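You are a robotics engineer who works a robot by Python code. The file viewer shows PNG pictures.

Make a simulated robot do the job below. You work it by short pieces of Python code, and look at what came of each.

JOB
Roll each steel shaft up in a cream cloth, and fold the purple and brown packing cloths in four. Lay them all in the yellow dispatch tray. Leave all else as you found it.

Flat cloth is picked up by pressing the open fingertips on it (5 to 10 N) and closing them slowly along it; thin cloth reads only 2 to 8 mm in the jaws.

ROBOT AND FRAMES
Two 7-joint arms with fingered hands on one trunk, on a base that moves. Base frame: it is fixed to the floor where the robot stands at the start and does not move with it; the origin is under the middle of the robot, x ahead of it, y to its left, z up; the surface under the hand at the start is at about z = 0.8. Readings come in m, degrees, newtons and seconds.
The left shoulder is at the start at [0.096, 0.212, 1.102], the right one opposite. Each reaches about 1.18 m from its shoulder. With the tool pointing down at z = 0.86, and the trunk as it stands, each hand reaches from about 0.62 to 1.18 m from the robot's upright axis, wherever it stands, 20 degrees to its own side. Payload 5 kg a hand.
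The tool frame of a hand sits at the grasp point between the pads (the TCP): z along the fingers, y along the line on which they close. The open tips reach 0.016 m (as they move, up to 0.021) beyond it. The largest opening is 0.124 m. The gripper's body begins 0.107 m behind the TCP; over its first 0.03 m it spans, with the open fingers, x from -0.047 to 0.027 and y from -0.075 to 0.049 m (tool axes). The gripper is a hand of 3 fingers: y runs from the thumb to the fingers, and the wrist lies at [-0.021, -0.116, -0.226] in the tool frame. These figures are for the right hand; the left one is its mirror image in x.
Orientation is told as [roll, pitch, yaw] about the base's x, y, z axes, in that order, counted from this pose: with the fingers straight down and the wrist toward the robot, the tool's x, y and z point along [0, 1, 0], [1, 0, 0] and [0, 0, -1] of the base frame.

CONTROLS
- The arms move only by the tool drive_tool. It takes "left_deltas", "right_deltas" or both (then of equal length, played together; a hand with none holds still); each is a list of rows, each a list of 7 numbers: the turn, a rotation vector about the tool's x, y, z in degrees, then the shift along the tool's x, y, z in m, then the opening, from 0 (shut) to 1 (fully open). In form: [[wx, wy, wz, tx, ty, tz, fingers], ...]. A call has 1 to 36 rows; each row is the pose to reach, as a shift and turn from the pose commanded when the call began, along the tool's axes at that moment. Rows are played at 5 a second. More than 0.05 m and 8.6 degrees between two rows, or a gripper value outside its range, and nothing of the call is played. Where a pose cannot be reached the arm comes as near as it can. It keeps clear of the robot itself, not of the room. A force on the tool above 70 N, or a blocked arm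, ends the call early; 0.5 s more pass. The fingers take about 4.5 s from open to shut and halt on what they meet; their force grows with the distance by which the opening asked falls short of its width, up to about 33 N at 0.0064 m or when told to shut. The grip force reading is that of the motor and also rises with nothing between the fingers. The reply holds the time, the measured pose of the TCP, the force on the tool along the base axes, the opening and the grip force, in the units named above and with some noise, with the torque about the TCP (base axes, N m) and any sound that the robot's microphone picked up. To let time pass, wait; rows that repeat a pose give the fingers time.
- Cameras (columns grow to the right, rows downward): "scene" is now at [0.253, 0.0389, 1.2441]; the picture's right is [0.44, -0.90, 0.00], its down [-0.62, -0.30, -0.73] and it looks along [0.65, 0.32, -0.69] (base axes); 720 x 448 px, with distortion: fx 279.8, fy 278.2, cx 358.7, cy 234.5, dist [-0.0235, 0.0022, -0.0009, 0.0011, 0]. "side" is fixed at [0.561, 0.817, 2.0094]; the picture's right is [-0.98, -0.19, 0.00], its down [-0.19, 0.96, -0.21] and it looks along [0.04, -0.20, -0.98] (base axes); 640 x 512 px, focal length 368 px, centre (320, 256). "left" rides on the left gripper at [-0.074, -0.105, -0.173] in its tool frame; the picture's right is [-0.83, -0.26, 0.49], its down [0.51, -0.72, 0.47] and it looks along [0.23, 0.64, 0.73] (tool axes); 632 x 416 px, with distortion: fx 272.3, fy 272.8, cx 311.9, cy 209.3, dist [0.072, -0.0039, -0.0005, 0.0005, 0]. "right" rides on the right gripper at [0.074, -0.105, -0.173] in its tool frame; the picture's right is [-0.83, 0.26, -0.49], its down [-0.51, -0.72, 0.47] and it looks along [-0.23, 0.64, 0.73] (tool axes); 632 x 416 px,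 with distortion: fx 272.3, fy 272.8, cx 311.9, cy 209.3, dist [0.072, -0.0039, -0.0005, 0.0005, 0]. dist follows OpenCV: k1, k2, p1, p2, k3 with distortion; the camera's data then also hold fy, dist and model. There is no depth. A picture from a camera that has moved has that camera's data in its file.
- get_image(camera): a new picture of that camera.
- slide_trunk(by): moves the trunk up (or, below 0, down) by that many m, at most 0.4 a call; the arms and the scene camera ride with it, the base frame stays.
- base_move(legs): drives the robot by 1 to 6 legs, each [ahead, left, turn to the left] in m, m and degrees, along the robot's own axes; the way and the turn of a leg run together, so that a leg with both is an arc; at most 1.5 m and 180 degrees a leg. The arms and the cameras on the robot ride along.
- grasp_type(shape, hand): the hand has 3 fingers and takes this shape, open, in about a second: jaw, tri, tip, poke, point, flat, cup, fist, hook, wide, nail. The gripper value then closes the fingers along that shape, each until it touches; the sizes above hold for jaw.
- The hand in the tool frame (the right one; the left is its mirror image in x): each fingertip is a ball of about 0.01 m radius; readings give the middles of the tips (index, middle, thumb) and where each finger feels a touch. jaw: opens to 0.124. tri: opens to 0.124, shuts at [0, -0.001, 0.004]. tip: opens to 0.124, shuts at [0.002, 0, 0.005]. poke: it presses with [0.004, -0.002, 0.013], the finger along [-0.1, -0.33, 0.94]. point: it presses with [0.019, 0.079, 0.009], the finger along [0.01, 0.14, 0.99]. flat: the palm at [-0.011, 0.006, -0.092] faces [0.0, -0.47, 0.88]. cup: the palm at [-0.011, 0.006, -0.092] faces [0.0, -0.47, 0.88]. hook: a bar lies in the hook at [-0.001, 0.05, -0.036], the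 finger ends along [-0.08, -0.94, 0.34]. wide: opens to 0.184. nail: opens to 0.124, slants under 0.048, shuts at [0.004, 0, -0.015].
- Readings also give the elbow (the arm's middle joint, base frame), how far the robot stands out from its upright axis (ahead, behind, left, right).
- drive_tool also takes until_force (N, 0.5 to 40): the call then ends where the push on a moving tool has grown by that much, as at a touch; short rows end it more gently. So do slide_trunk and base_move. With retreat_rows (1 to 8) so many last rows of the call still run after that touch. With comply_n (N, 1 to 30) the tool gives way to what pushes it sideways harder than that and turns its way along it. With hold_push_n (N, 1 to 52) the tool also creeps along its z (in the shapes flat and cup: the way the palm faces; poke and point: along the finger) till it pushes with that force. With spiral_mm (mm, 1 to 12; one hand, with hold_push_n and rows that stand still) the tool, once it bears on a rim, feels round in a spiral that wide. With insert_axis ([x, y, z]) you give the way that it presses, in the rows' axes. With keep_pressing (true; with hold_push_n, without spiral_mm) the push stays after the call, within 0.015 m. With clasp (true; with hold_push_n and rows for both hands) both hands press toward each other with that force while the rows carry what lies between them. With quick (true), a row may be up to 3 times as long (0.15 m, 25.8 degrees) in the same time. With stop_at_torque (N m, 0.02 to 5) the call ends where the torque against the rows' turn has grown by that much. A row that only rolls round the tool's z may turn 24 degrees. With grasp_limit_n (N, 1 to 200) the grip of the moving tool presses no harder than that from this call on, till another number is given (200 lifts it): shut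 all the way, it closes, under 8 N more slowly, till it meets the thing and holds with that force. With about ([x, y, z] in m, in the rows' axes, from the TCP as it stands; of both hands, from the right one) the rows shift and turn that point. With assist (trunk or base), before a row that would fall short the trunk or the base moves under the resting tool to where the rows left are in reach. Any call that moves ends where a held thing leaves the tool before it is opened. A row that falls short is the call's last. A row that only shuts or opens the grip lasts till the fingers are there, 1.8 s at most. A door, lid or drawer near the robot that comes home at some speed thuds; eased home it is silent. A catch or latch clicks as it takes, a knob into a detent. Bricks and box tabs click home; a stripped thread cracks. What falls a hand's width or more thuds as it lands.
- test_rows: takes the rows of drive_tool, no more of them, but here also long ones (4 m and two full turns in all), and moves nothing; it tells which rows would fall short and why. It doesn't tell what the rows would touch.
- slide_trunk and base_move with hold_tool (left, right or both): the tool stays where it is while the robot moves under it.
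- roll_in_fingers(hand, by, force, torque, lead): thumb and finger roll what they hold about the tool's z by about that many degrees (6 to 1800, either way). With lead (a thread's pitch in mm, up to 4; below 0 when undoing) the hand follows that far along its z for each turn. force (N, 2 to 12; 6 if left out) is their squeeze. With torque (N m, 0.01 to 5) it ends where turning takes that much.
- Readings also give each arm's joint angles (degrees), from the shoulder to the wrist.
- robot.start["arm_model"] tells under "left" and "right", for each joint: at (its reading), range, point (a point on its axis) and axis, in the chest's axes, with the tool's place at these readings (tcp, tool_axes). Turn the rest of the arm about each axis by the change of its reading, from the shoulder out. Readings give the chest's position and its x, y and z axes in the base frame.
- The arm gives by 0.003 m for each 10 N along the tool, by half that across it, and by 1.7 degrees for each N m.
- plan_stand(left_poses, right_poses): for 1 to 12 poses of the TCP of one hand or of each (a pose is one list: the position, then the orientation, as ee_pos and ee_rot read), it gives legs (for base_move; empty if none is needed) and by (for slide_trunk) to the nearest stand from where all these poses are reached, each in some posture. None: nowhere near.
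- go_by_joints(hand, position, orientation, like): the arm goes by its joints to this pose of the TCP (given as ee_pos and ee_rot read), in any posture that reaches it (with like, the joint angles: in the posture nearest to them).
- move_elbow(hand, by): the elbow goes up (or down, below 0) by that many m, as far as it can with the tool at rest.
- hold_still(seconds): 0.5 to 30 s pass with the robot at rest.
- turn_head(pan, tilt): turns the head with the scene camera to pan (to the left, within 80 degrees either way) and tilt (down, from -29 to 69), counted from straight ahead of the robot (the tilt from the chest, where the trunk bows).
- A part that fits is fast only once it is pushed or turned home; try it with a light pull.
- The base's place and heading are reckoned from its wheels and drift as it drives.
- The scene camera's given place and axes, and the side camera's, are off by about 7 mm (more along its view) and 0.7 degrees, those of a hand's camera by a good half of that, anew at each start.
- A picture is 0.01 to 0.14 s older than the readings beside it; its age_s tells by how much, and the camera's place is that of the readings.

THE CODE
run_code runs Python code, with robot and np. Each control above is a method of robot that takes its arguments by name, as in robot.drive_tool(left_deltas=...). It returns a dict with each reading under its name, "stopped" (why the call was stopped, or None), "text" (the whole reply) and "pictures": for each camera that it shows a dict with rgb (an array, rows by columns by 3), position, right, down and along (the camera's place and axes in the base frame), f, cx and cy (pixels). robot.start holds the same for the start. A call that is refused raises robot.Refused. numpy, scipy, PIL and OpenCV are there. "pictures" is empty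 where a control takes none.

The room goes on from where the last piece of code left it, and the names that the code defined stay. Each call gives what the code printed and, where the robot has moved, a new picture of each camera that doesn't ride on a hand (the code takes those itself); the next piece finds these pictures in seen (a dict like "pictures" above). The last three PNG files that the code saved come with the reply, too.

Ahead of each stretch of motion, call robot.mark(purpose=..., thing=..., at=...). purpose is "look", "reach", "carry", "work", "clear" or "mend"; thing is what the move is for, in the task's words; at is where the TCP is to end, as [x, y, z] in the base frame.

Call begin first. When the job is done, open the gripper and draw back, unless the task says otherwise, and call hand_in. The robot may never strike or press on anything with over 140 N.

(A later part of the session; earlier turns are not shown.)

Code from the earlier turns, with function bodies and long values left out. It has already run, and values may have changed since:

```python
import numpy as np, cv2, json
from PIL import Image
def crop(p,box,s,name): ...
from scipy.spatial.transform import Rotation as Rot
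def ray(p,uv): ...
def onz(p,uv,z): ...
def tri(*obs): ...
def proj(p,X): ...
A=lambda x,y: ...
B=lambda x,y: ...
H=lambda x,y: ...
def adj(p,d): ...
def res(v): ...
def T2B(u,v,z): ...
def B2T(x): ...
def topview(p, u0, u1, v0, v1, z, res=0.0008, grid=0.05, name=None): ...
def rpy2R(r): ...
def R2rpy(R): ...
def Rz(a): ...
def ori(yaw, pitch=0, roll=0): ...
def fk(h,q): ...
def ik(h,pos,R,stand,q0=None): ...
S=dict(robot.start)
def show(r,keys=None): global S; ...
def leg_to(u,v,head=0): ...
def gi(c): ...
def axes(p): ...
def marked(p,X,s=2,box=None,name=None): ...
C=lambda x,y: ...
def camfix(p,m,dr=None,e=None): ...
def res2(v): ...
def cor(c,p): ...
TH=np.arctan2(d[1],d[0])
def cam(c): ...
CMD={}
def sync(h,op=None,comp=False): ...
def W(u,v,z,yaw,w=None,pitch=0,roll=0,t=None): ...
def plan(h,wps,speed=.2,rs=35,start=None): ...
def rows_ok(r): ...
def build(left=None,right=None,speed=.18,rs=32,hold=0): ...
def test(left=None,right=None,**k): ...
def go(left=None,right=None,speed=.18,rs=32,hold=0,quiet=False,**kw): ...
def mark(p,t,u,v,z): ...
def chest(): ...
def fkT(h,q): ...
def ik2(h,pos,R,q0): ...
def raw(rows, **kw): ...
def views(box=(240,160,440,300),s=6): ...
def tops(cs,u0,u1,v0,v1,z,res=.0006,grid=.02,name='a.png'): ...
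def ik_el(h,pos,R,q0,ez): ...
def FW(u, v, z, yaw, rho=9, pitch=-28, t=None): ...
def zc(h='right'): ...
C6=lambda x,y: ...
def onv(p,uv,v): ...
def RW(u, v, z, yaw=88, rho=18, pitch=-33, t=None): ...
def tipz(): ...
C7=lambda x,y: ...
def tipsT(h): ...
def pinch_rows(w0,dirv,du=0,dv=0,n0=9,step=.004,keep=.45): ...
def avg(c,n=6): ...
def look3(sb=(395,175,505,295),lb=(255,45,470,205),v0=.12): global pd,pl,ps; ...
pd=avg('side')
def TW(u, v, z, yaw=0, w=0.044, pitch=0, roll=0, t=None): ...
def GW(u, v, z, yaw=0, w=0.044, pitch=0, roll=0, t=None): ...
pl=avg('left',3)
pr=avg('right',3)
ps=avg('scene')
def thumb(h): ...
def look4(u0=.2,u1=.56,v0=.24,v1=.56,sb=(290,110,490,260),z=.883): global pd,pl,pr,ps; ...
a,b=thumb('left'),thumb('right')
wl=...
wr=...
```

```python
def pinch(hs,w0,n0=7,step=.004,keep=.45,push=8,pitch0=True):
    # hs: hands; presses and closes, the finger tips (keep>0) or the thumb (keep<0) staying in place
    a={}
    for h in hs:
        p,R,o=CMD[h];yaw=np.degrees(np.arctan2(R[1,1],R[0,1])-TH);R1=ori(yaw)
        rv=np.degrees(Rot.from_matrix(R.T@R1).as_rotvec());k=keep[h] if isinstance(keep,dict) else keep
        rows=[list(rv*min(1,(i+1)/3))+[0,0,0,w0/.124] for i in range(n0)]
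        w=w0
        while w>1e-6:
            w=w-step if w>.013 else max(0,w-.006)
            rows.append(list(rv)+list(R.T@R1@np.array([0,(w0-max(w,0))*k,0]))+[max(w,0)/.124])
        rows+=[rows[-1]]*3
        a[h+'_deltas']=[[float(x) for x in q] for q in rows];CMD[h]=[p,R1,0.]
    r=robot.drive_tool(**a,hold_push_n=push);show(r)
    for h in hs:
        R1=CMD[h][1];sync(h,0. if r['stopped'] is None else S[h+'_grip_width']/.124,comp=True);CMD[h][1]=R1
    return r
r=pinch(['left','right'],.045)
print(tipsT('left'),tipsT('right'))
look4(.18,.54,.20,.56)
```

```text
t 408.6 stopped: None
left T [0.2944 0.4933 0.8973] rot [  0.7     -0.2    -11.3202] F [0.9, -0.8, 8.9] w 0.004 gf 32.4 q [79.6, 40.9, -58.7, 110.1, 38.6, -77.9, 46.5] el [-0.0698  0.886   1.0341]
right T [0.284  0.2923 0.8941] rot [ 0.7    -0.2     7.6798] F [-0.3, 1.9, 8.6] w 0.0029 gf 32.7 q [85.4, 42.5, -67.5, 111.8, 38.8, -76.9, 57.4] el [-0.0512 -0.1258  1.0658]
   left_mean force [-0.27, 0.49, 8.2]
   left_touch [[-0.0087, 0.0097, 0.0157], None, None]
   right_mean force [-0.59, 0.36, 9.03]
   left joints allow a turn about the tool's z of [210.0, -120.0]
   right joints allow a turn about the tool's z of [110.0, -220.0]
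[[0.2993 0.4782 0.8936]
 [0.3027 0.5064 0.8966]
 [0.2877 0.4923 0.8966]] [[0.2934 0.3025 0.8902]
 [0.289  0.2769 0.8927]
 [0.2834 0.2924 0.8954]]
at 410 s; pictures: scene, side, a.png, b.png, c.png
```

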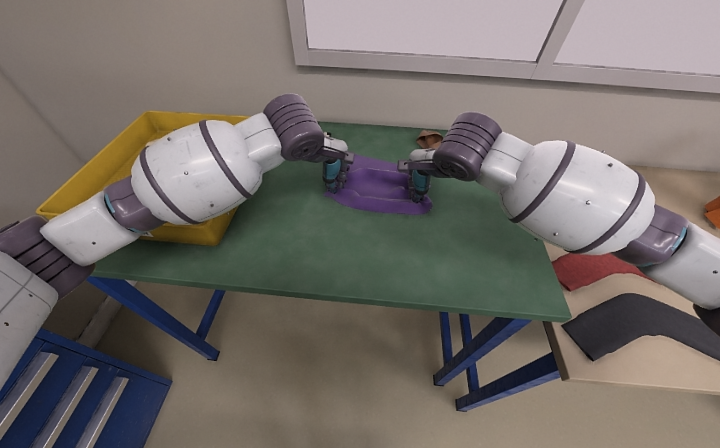

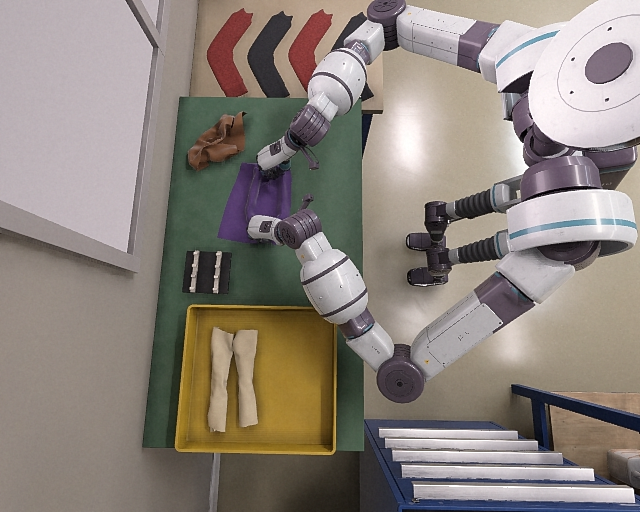

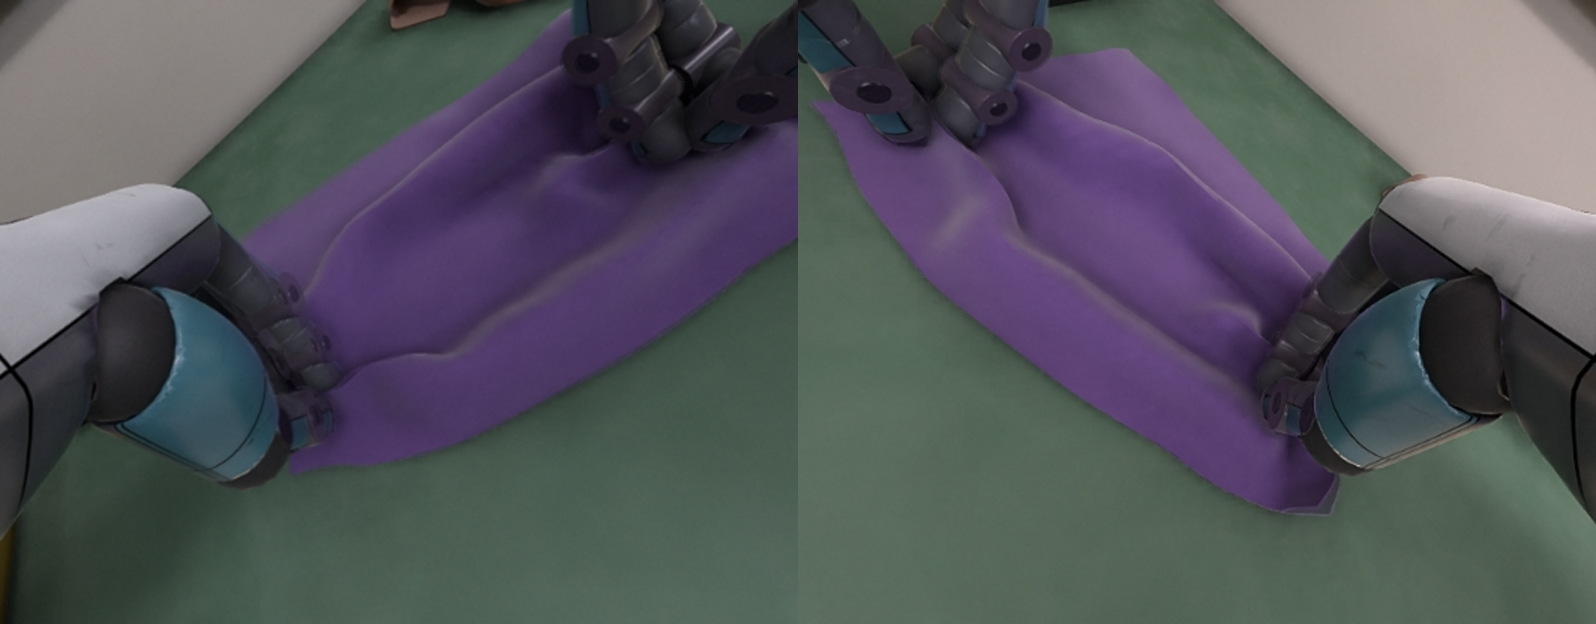

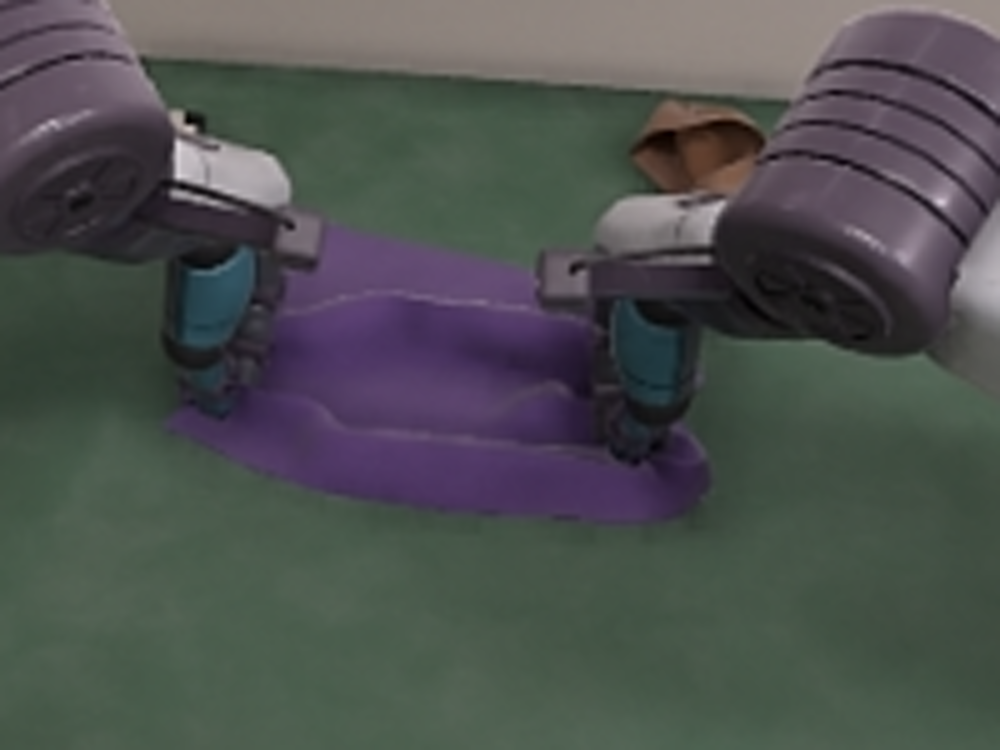

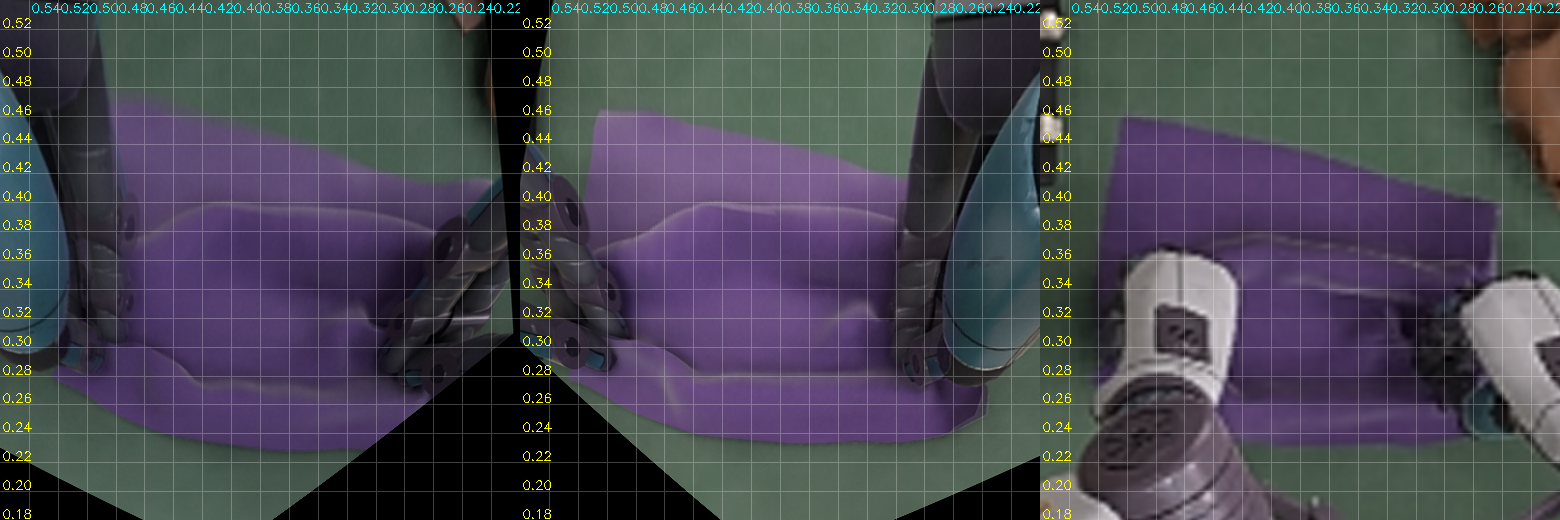

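```python
mark('work','purple packing cloth',0.24,0.502,1.105)
wl=[W(.294,.495,.93,-10,0,t=.8),W(.275,.50,1.03,-7,0,t=1.1),W(.24,.502,1.105,-5,0,t=1.1)]
wr=[W(.285,.291,.928,7,0,t=.8),W(.272,.287,1.028,6,0,t=1.1),W(.24,.286,1.103,5,0,t=1.1)]
r=go(left=wl,right=wr)
pl=cam('left');pr=cam('right');ps=avg('scene',3)
marked(pl,None,2,None,'a.png');marked(pr,None,2,None,'b.png');marked(ps,None,4,(260,40,520,280),'c.png')
```

```text
t 411.3 stopped: stopped in row 5 (right hand): the held thing left the tool; the commanded pose is now the measured one
left T [0.2937 0.4958 0.9396] rot [ 0.6     0.1    -9.9202] F [0.3, -0.3, -1.0] w 0.0 gf 32.5 q [82.0, 40.7, -56.7, 111.6, 40.9, -82.6, 47.2] el [-0.0597  0.885   1.0481]
right T [0.2857 0.2888 0.9379] rot [ 0.2    -0.1     6.6798] F [-0.1, 0.5, 0.1] w 0.0002 gf 33.5 q [88.0, 42.3, -65.3, 113.1, 41.4, -81.5, 57.2] el [-0.0429 -0.1244  1.0819]
   left joints allow a turn about the tool's z of [210.0, -120.0]
   right joints allow a turn about the tool's z of [110.0, -220.0]
   stopped in row 5 (right hand) the held thing left the tool; the commanded pose is now the measured one
at 411 s; pictures: scene, side, a.png, b.png, c.png
```

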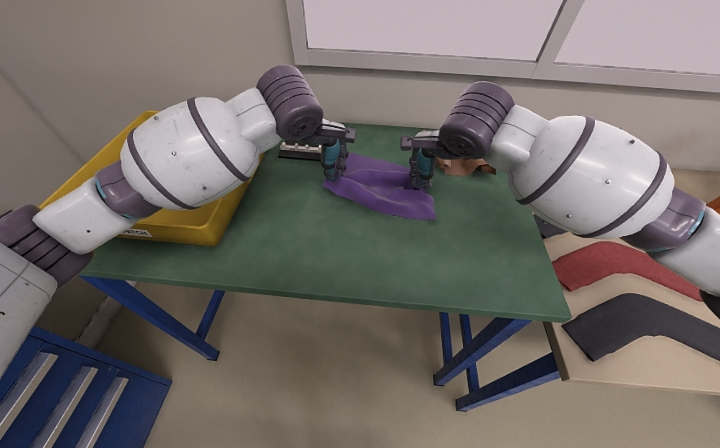

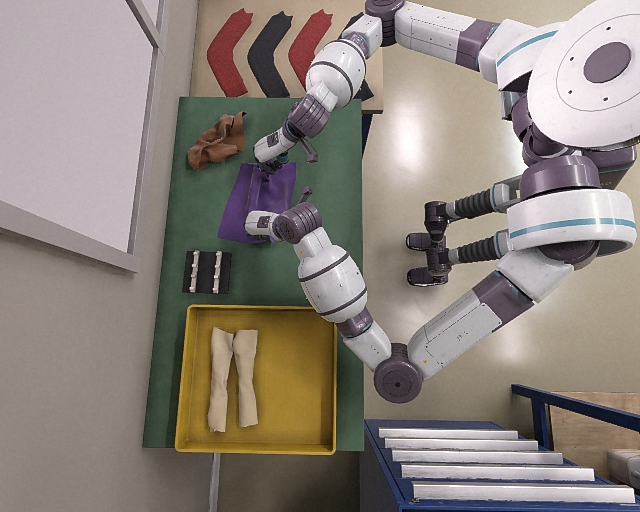

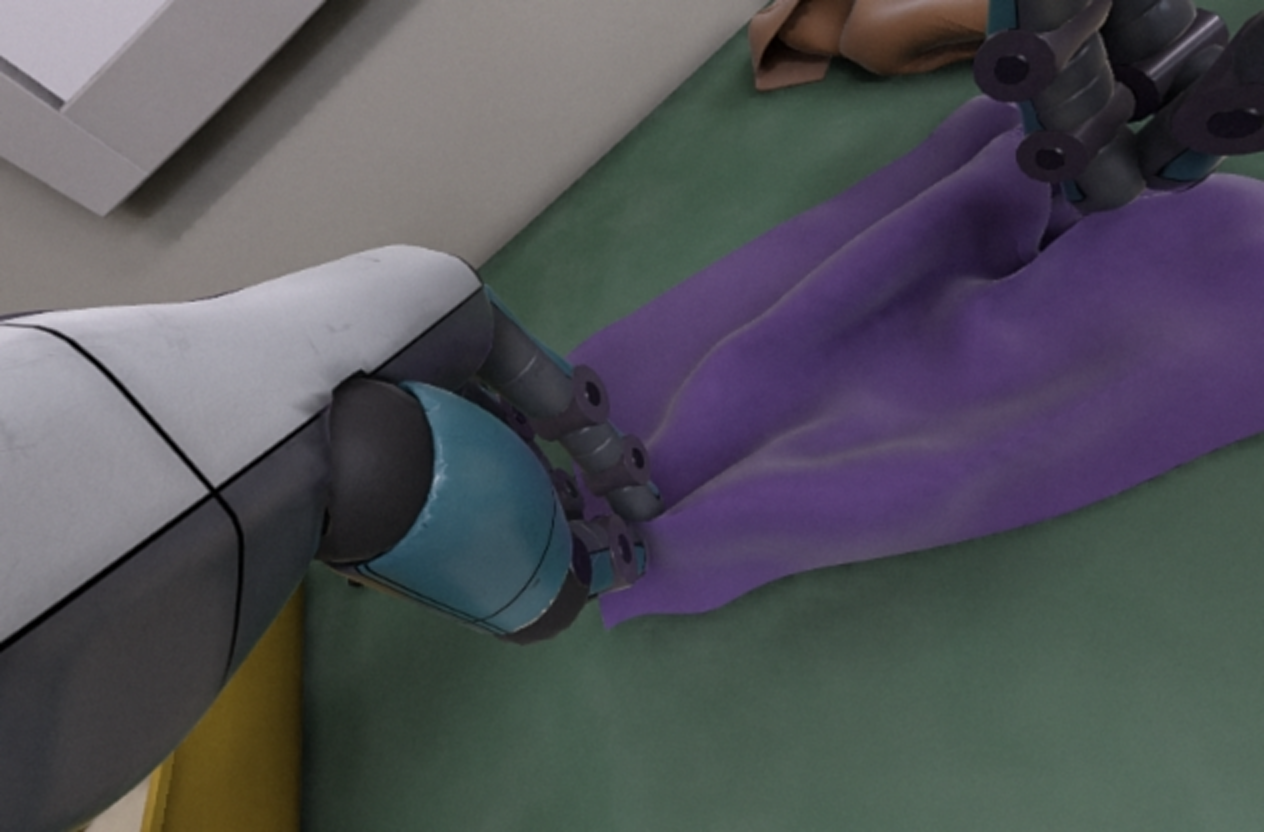

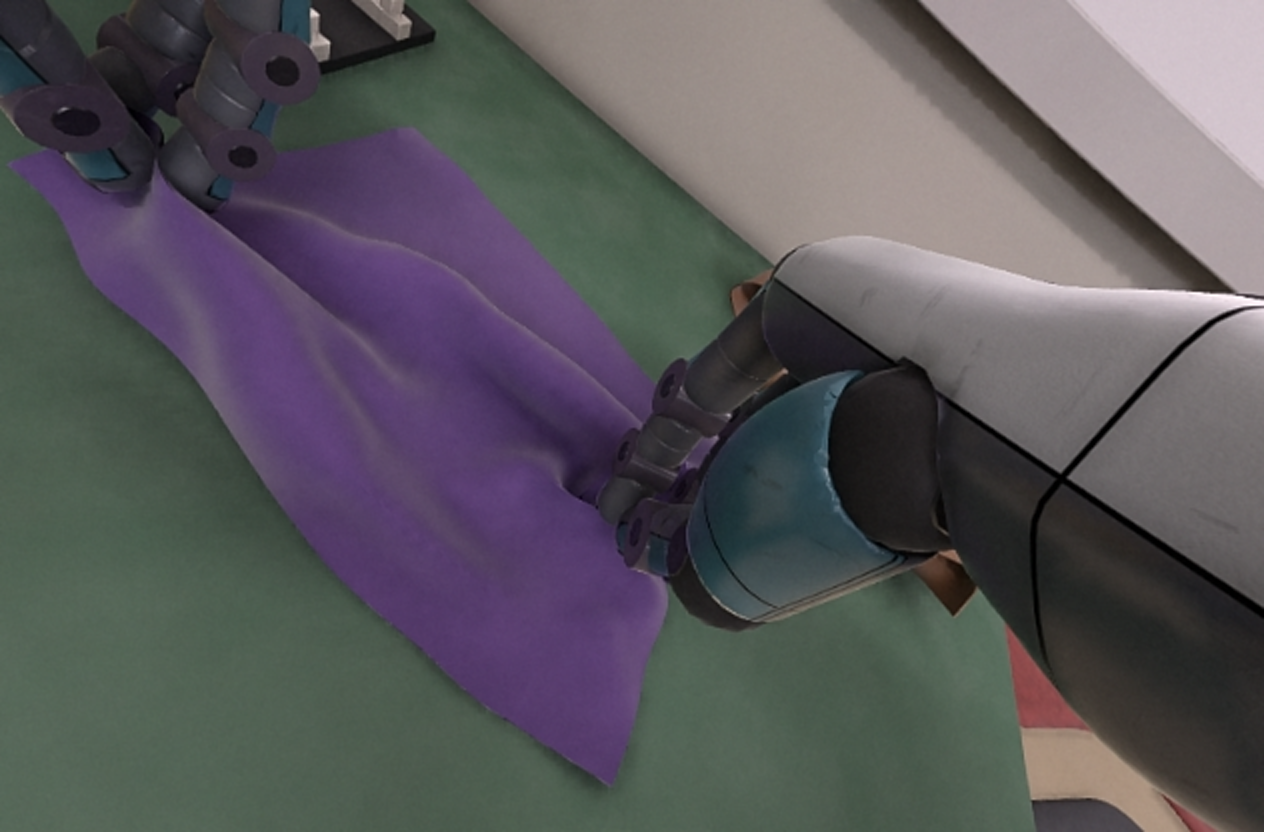

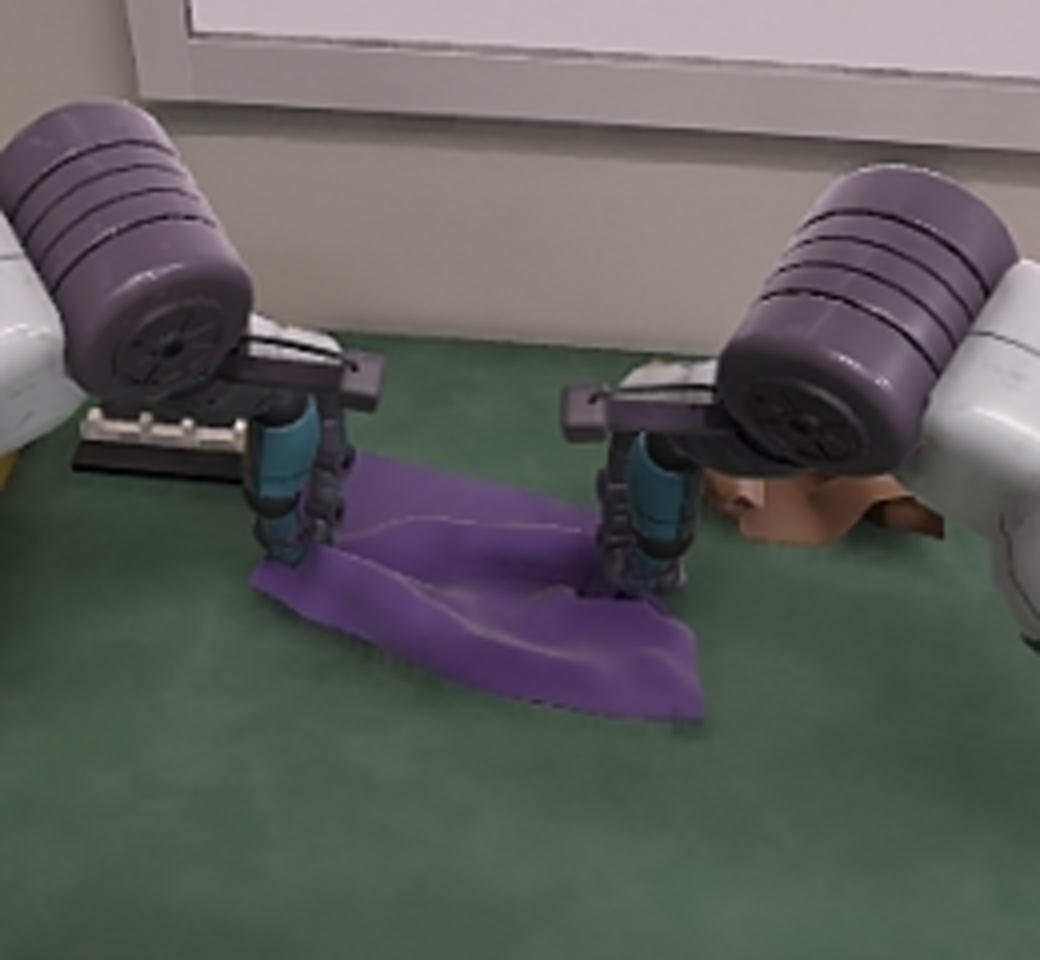

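```python
pl=avg('left',2);pr=avg('right',2);pd=avg('side',4);ps=avg('scene',3)
Image.fromarray(np.hstack([topview(p,.19,.43,.22,.42,.884,.0004,.02) for p in(pl,pr,pd)])).save('c.png')
for a,b in [((612,787),(703,720)),((665,600),(693,637))]:
    x,e=tri((pr,(a[0]/2-.25,a[1]/2-.25)),(ps,(260+b[0]/4-.37,40+b[1]/4-.37)));print(B2T(x),e)
x,e=tri((pr,(548/2,457/2)),(pl,(978/2,282/2)));print(B2T(x),e)
```

```text
[0.2175 0.2426 0.8897] [0.0015546867767699329, 0.0015546867767698952]
[0.2982 0.2413 0.8795] [0.0012088970462567899, 0.0012088970462568068]
[0.2973 0.3306 0.9216] [0.0013813426100410052, 0.0013813426100409204]
at 411 s; pictures: c.png
```

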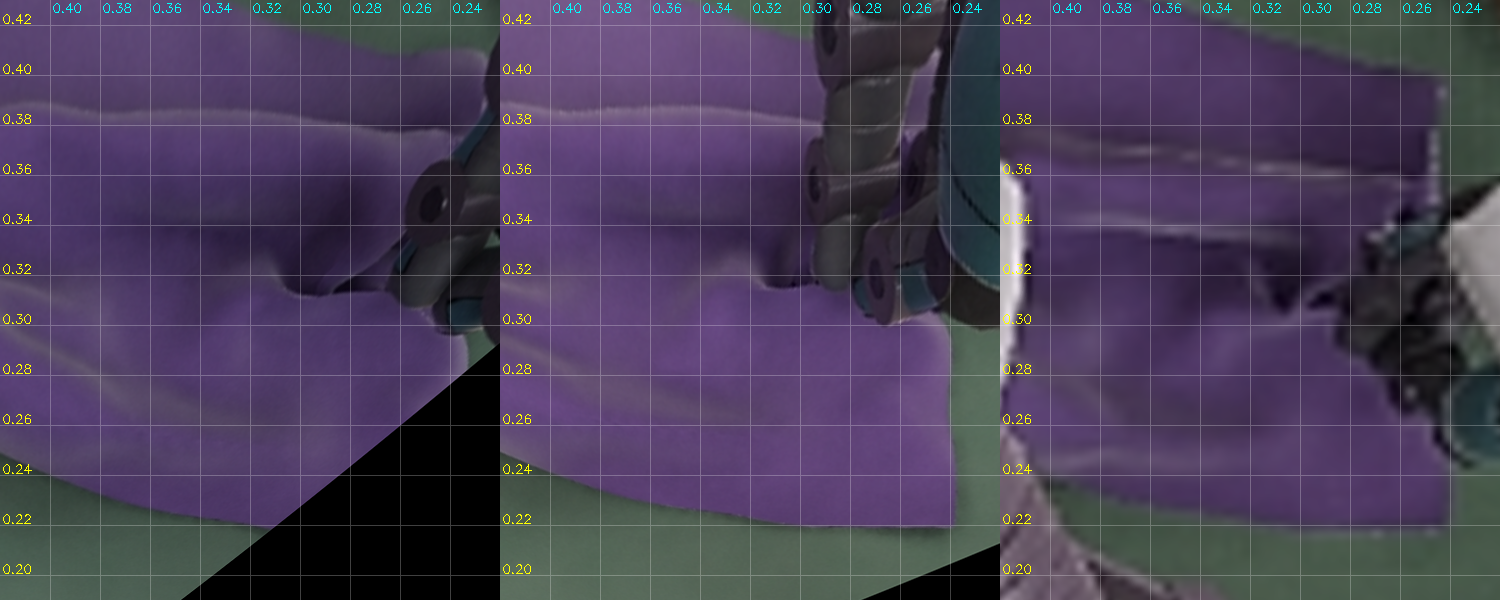

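```python
mark('mend','purple packing cloth',0.26,0.283,0.895)
r=go(left=[W(.278,.478,.918,-10,0,t=1.8)],right=[W(.281,.290,.935,14,.045,t=.9),TW(.236,.276,.901,20,.067,pitch=-2,t=.9)],quiet=True)
print(r['stopped'],tipsT('right'))
def spread(hs,w0,w1,n0=6,step=.005,keep=.5,push=5):
    # presses and opens; the finger tips (keep>0) or the thumb (keep<0) stay in place
    a={}
    for h in hs:
        k=keep[h] if isinstance(keep,dict) else keep;R=CMD[h][1];d=R[:,1].copy();d[2]=0;d=R.T@d/np.linalg.norm(d)
        ws=[w0]*n0+list(np.linspace(w0,w1,int(np.ceil((w1-w0)/step))+1)[1:])+[w1]*2
        a[h+'_deltas']=[[0.,0.,0.]+[float(x) for x in -d*(w-w0)*k]+[float(w/.124)] for w in ws]
    r=robot.drive_tool(**a,hold_push_n=push);show(r)
    for h in hs:
        R1=CMD[h][1];sync(h,w1/.124 if r['stopped'] is None else S[h+'_grip_width']/.124,comp=True);CMD[h][1]=R1
    return r
r=spread(['right'],.067,.105,push=6)
print(tipsT('left'),tipsT('right'))
look4(.17,.49,.20,.52)
```

```text
None [[0.3108 0.314  0.9015]
 [0.3205 0.2911 0.9022]
 [0.2392 0.2757 0.9001]]
t 417.6 stopped: None
left T [0.2773 0.4779 0.9178] rot [ 0.1     0.     -9.9202] F [0.0, -0.2, -0.5] w 0.0 gf 32.5 q [79.9, 39.8, -57.6, 113.2, 38.3, -82.4, 49.5] el [-0.0646  0.88    1.0329]
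right T [0.259  0.2837 0.8961] rot [ 0.     -1.5    21.7798] F [-1.8, -0.5, 7.8] w 0.1069 gf 17.2 q [83.2, 47.0, -65.6, 115.3, 43.8, -69.0, 43.6] el [-0.0788 -0.1544  1.0681]
   left_mean force [0.0, -0.83, -0.55]
   right_mean force [0.38, 1.27, 5.22]
   right_touch [None, None, [-0.0007, -0.0636, 0.0147]]
   right joints allow a turn about the tool's z of [120.0, -210.0]
[[0.2827 0.4615 0.9142]
 [0.2853 0.4916 0.9156]
 [0.271  0.477  0.9155]] [[0.3096 0.3128 0.8918]
 [0.319  0.291  0.8926]
 [0.2001 0.2606 0.8897]]
at 418 s; pictures: scene, side, a.png, b.png, c.png
```

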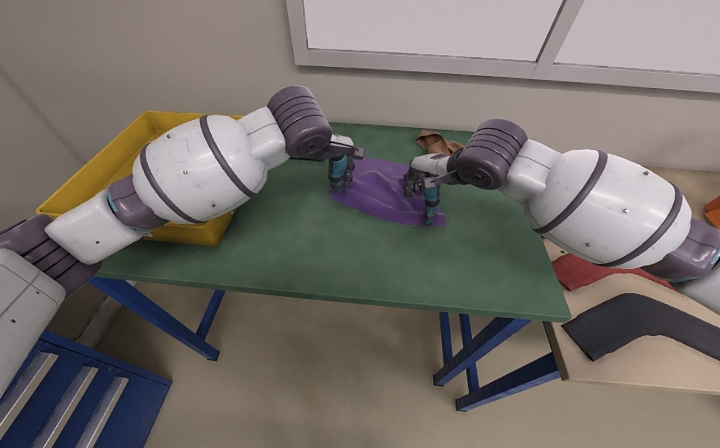

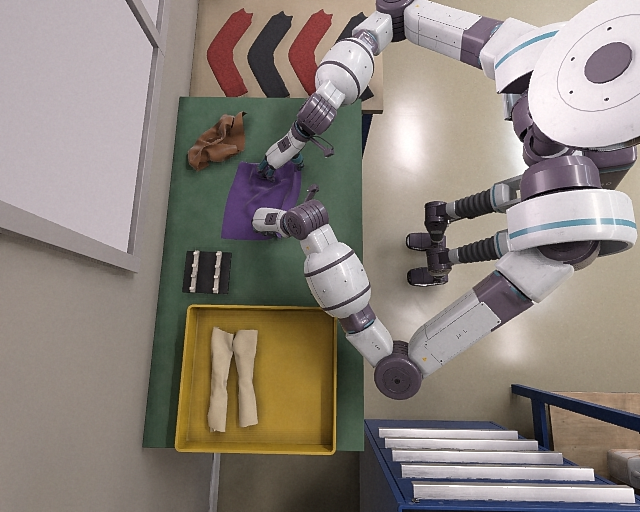

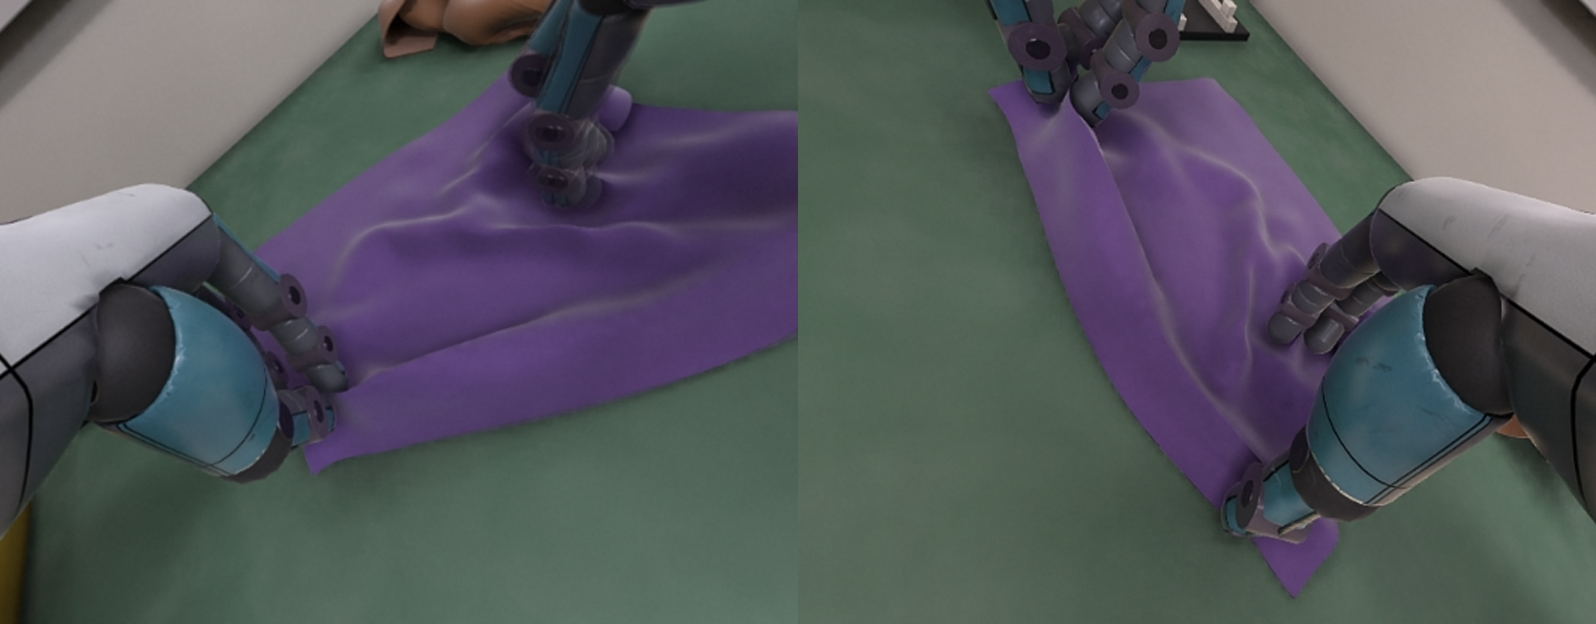

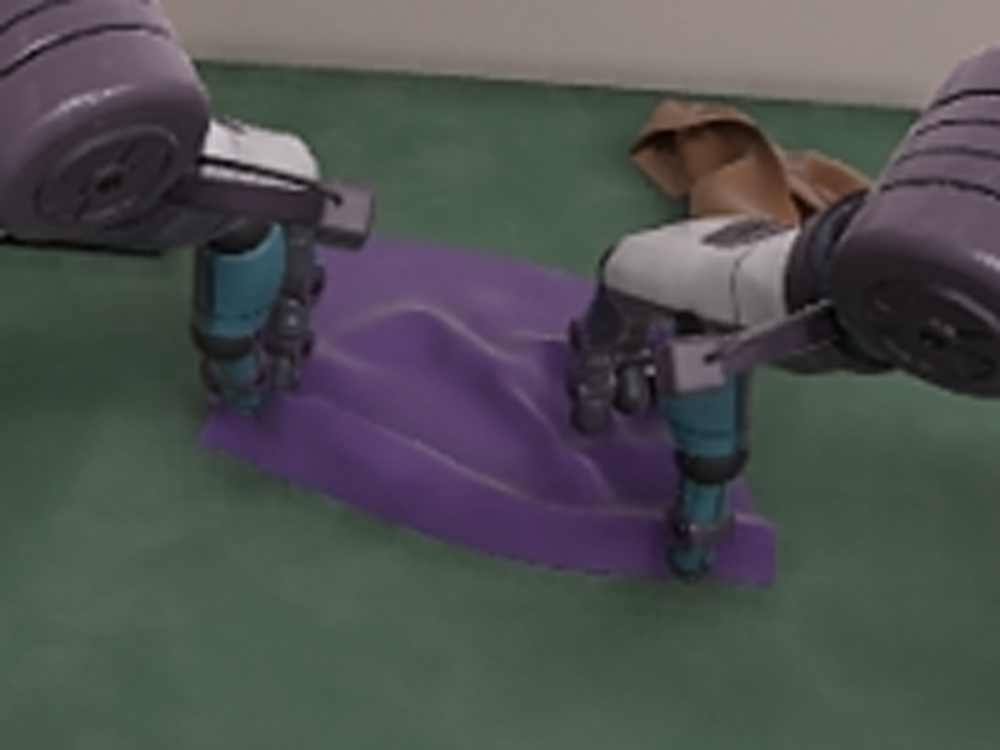

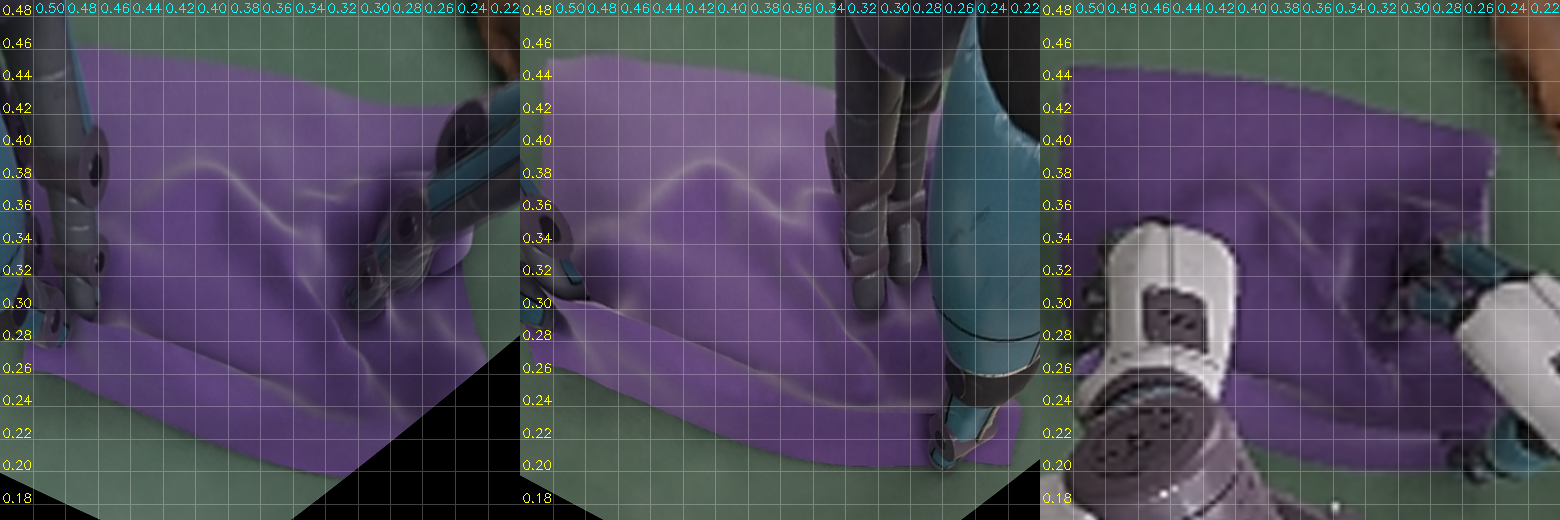

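```python
r=go(right=[TW(.202,.260,.905,20,.100,pitch=-2,t=.5),TW(.219,.245,.909,12,.060,pitch=-1.5,t=1.5),TW(.222,.243,.897,10,.050,pitch=-1.5,t=.6)],quiet=True)
print(tipsT('right'))
def pinch(hs,w0,n0=7,step=.004,keep=.45,push=8):
    # presses and closes; the finger tips (keep>0) or the thumb (keep<0) stay in place
    a={}
    for h in hs:
        k=keep[h] if isinstance(keep,dict) else keep;R=CMD[h][1];d=R[:,1].copy();d[2]=0;d=R.T@d/np.linalg.norm(d)
        ws=[w0]*n0;w=w0
        while w>1e-6:
            w=max(0,w-(step if w>.013 else .006));ws.append(w)
        ws+=[0]*3
        a[h+'_deltas']=[[0.,0.,0.]+[float(x) for x in d*(w0-w)*k]+[float(w/.124)] for w in ws]
    r=robot.drive_tool(**a,hold_push_n=push);show(r)
    for h in hs:
        R1=CMD[h][1];sync(h,0. if r['stopped'] is None else S[h+'_grip_width']/.124,comp=True);CMD[h][1]=R1
    return r
r=pinch(['right'],.050,keep=.25,push=9)
print(tipsT('left'),tipsT('right'))
look4(.17,.49,.20,.52)
```

```text
[[0.2843 0.2624 0.8954]
 [0.2905 0.2404 0.8951]
 [0.2286 0.2426 0.8957]]
t 427.5 stopped: None
left T [0.2781 0.4785 0.9179] rot [ 0.1     0.     -9.9202] F [0.2, -0.3, -0.4] w 0.0 gf 33.4 q [79.9, 39.8, -57.6, 113.1, 38.3, -82.4, 49.4] el [-0.0648  0.8802  1.033 ]
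right T [0.2696 0.2521 0.8946] rot [ 0.3    -1.9    11.4798] F [-0.4, 1.5, 8.8] w 0.0056 gf 33.7 q [81.1, 47.9, -63.3, 115.4, 39.2, -73.1, 51.5] el [-0.089  -0.1607  1.062 ]
   left_mean force [0.11, -0.28, -0.52]
   right_mean force [-1.08, 0.34, 9.25]
   right_touch [[0.011, 0.0127, 0.0161], None, None]
   right joints allow a turn about the tool's z of [120.0, -220.0]
[[0.2835 0.4621 0.9143]
 [0.2861 0.4922 0.9157]
 [0.2718 0.4775 0.9156]] [[0.2798 0.2602 0.8906]
 [0.2797 0.2386 0.894 ]
 [0.2639 0.2506 0.8936]]
at 429 s; pictures: scene, side, a.png, b.png, c.png
```

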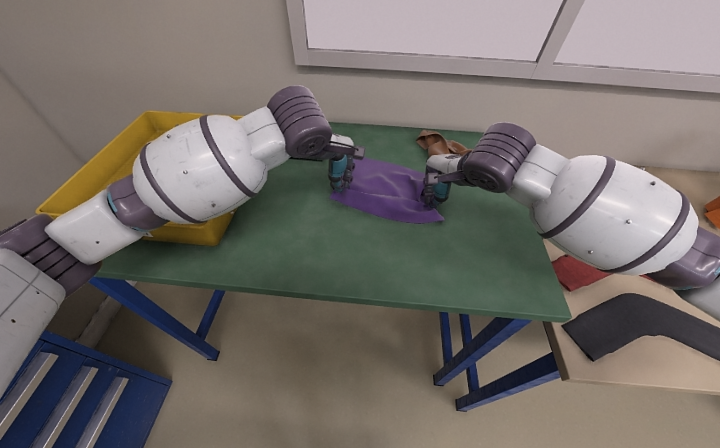

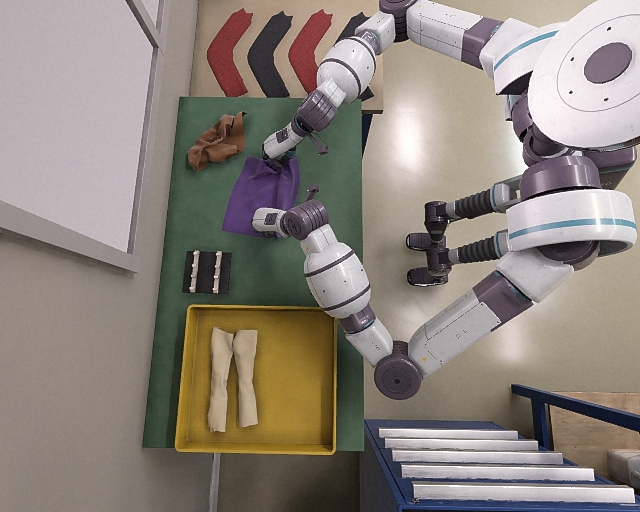

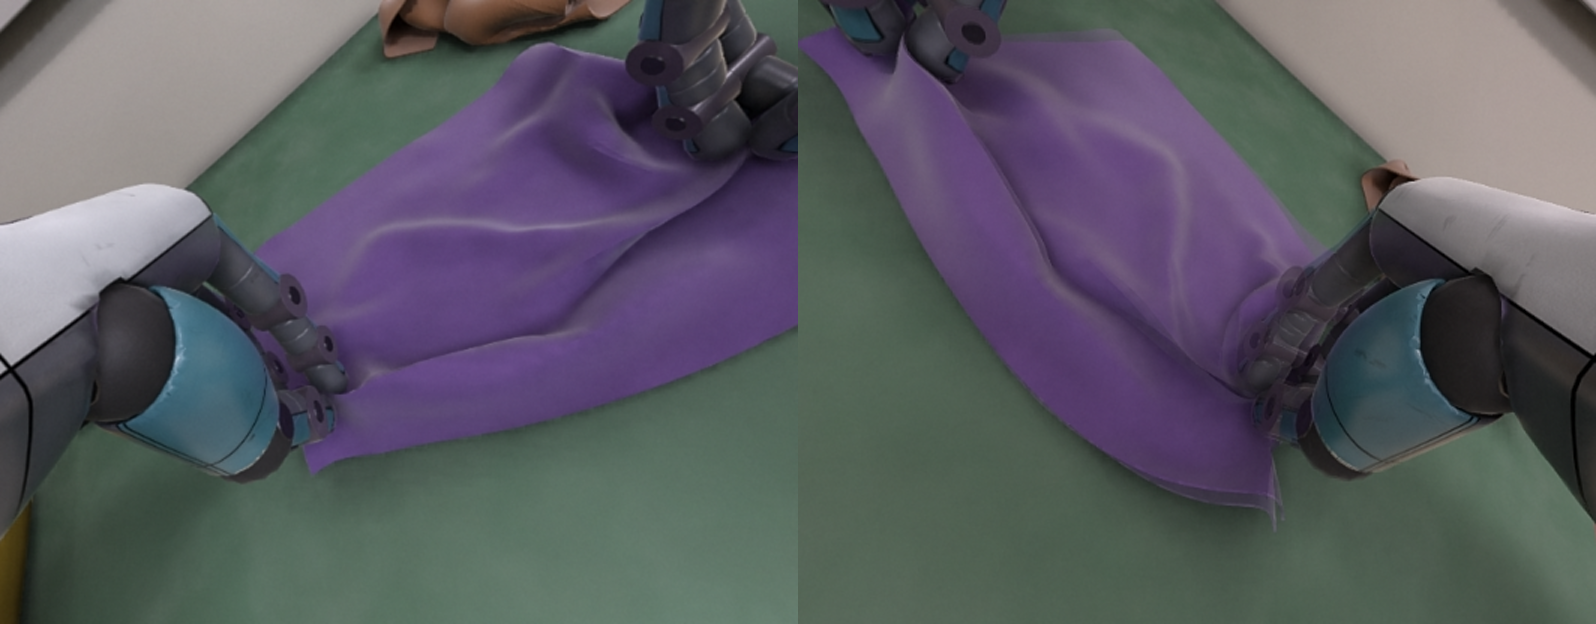

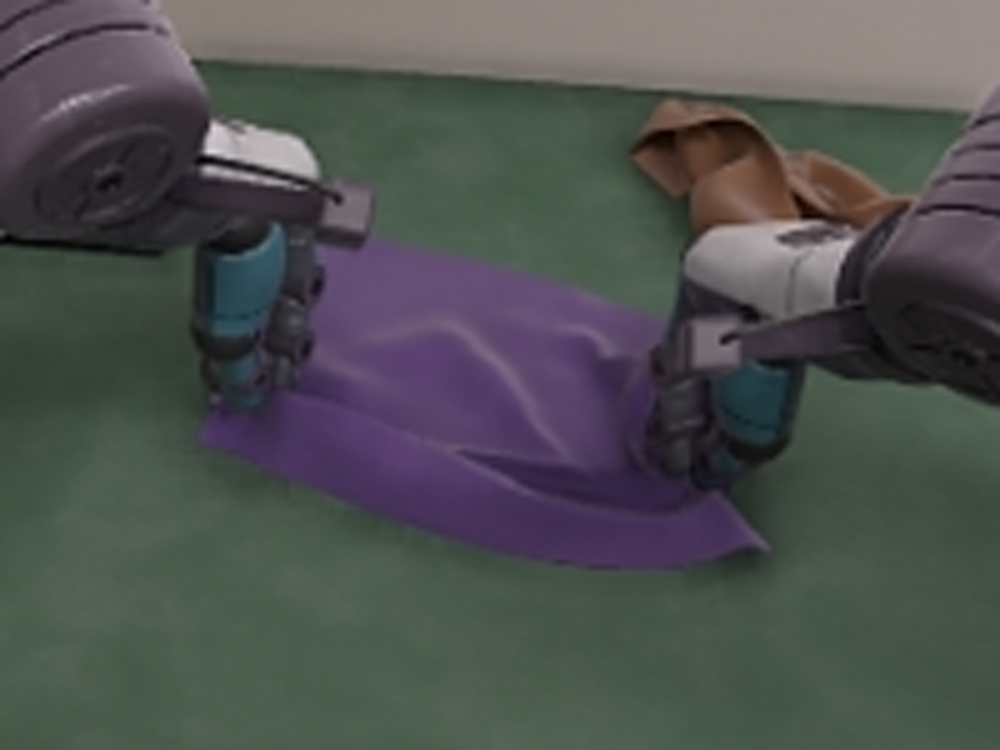

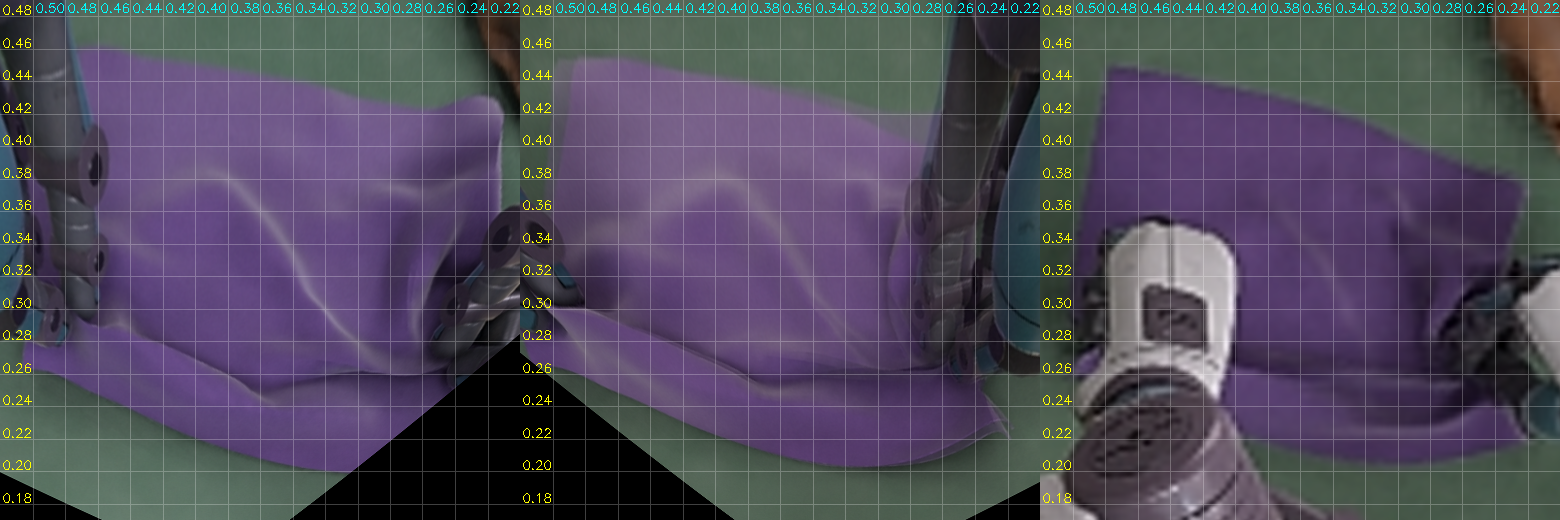

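```python
mark('work','purple packing cloth',0.24,0.49,1.105)
wl=[W(.277,.478,.94,-9,0,t=.9),W(.265,.485,1.03,-7,0,t=1.1),W(.24,.49,1.105,-5,0,t=1.1)]
wr=[W(.271,.256,.932,10,0,t=.9),W(.263,.263,1.028,8,0,t=1.1),W(.24,.268,1.103,6,0,t=1.1)]
r=go(left=wl,right=wr)
pl=cam('left');pr=cam('right');ps=avg('scene',3)
marked(pl,None,2,None,'a.png');marked(pr,None,2,None,'b.png');marked(ps,None,4,(260,40,520,280),'c.png')
```

```text
t 432.8 stopped: None
left T [0.2409 0.4903 1.1038] rot [ 0.2     0.     -5.1202] F [0.4, -0.6, -0.5] w 0.0 gf 33.3 q [93.0, 39.3, -50.1, 120.0, 50.7, -101.4, 54.9] el [-0.0213  0.8784  1.1131]
right T [0.2401 0.2664 1.1005] rot [ 0.4    -0.1     7.5798] F [-0.2, 0.5, -0.6] w 0.0 gf 33.2 q [96.8, 44.7, -55.4, 120.7, 55.1, -94.9, 55.5] el [-0.0329 -0.1426  1.1441]
   left joints allow a turn about the tool's z of [220.0, -130.0]
   right joints allow a turn about the tool's z of [130.0, -220.0]
at 433 s; pictures: scene, side, a.png, b.png, c.png
```

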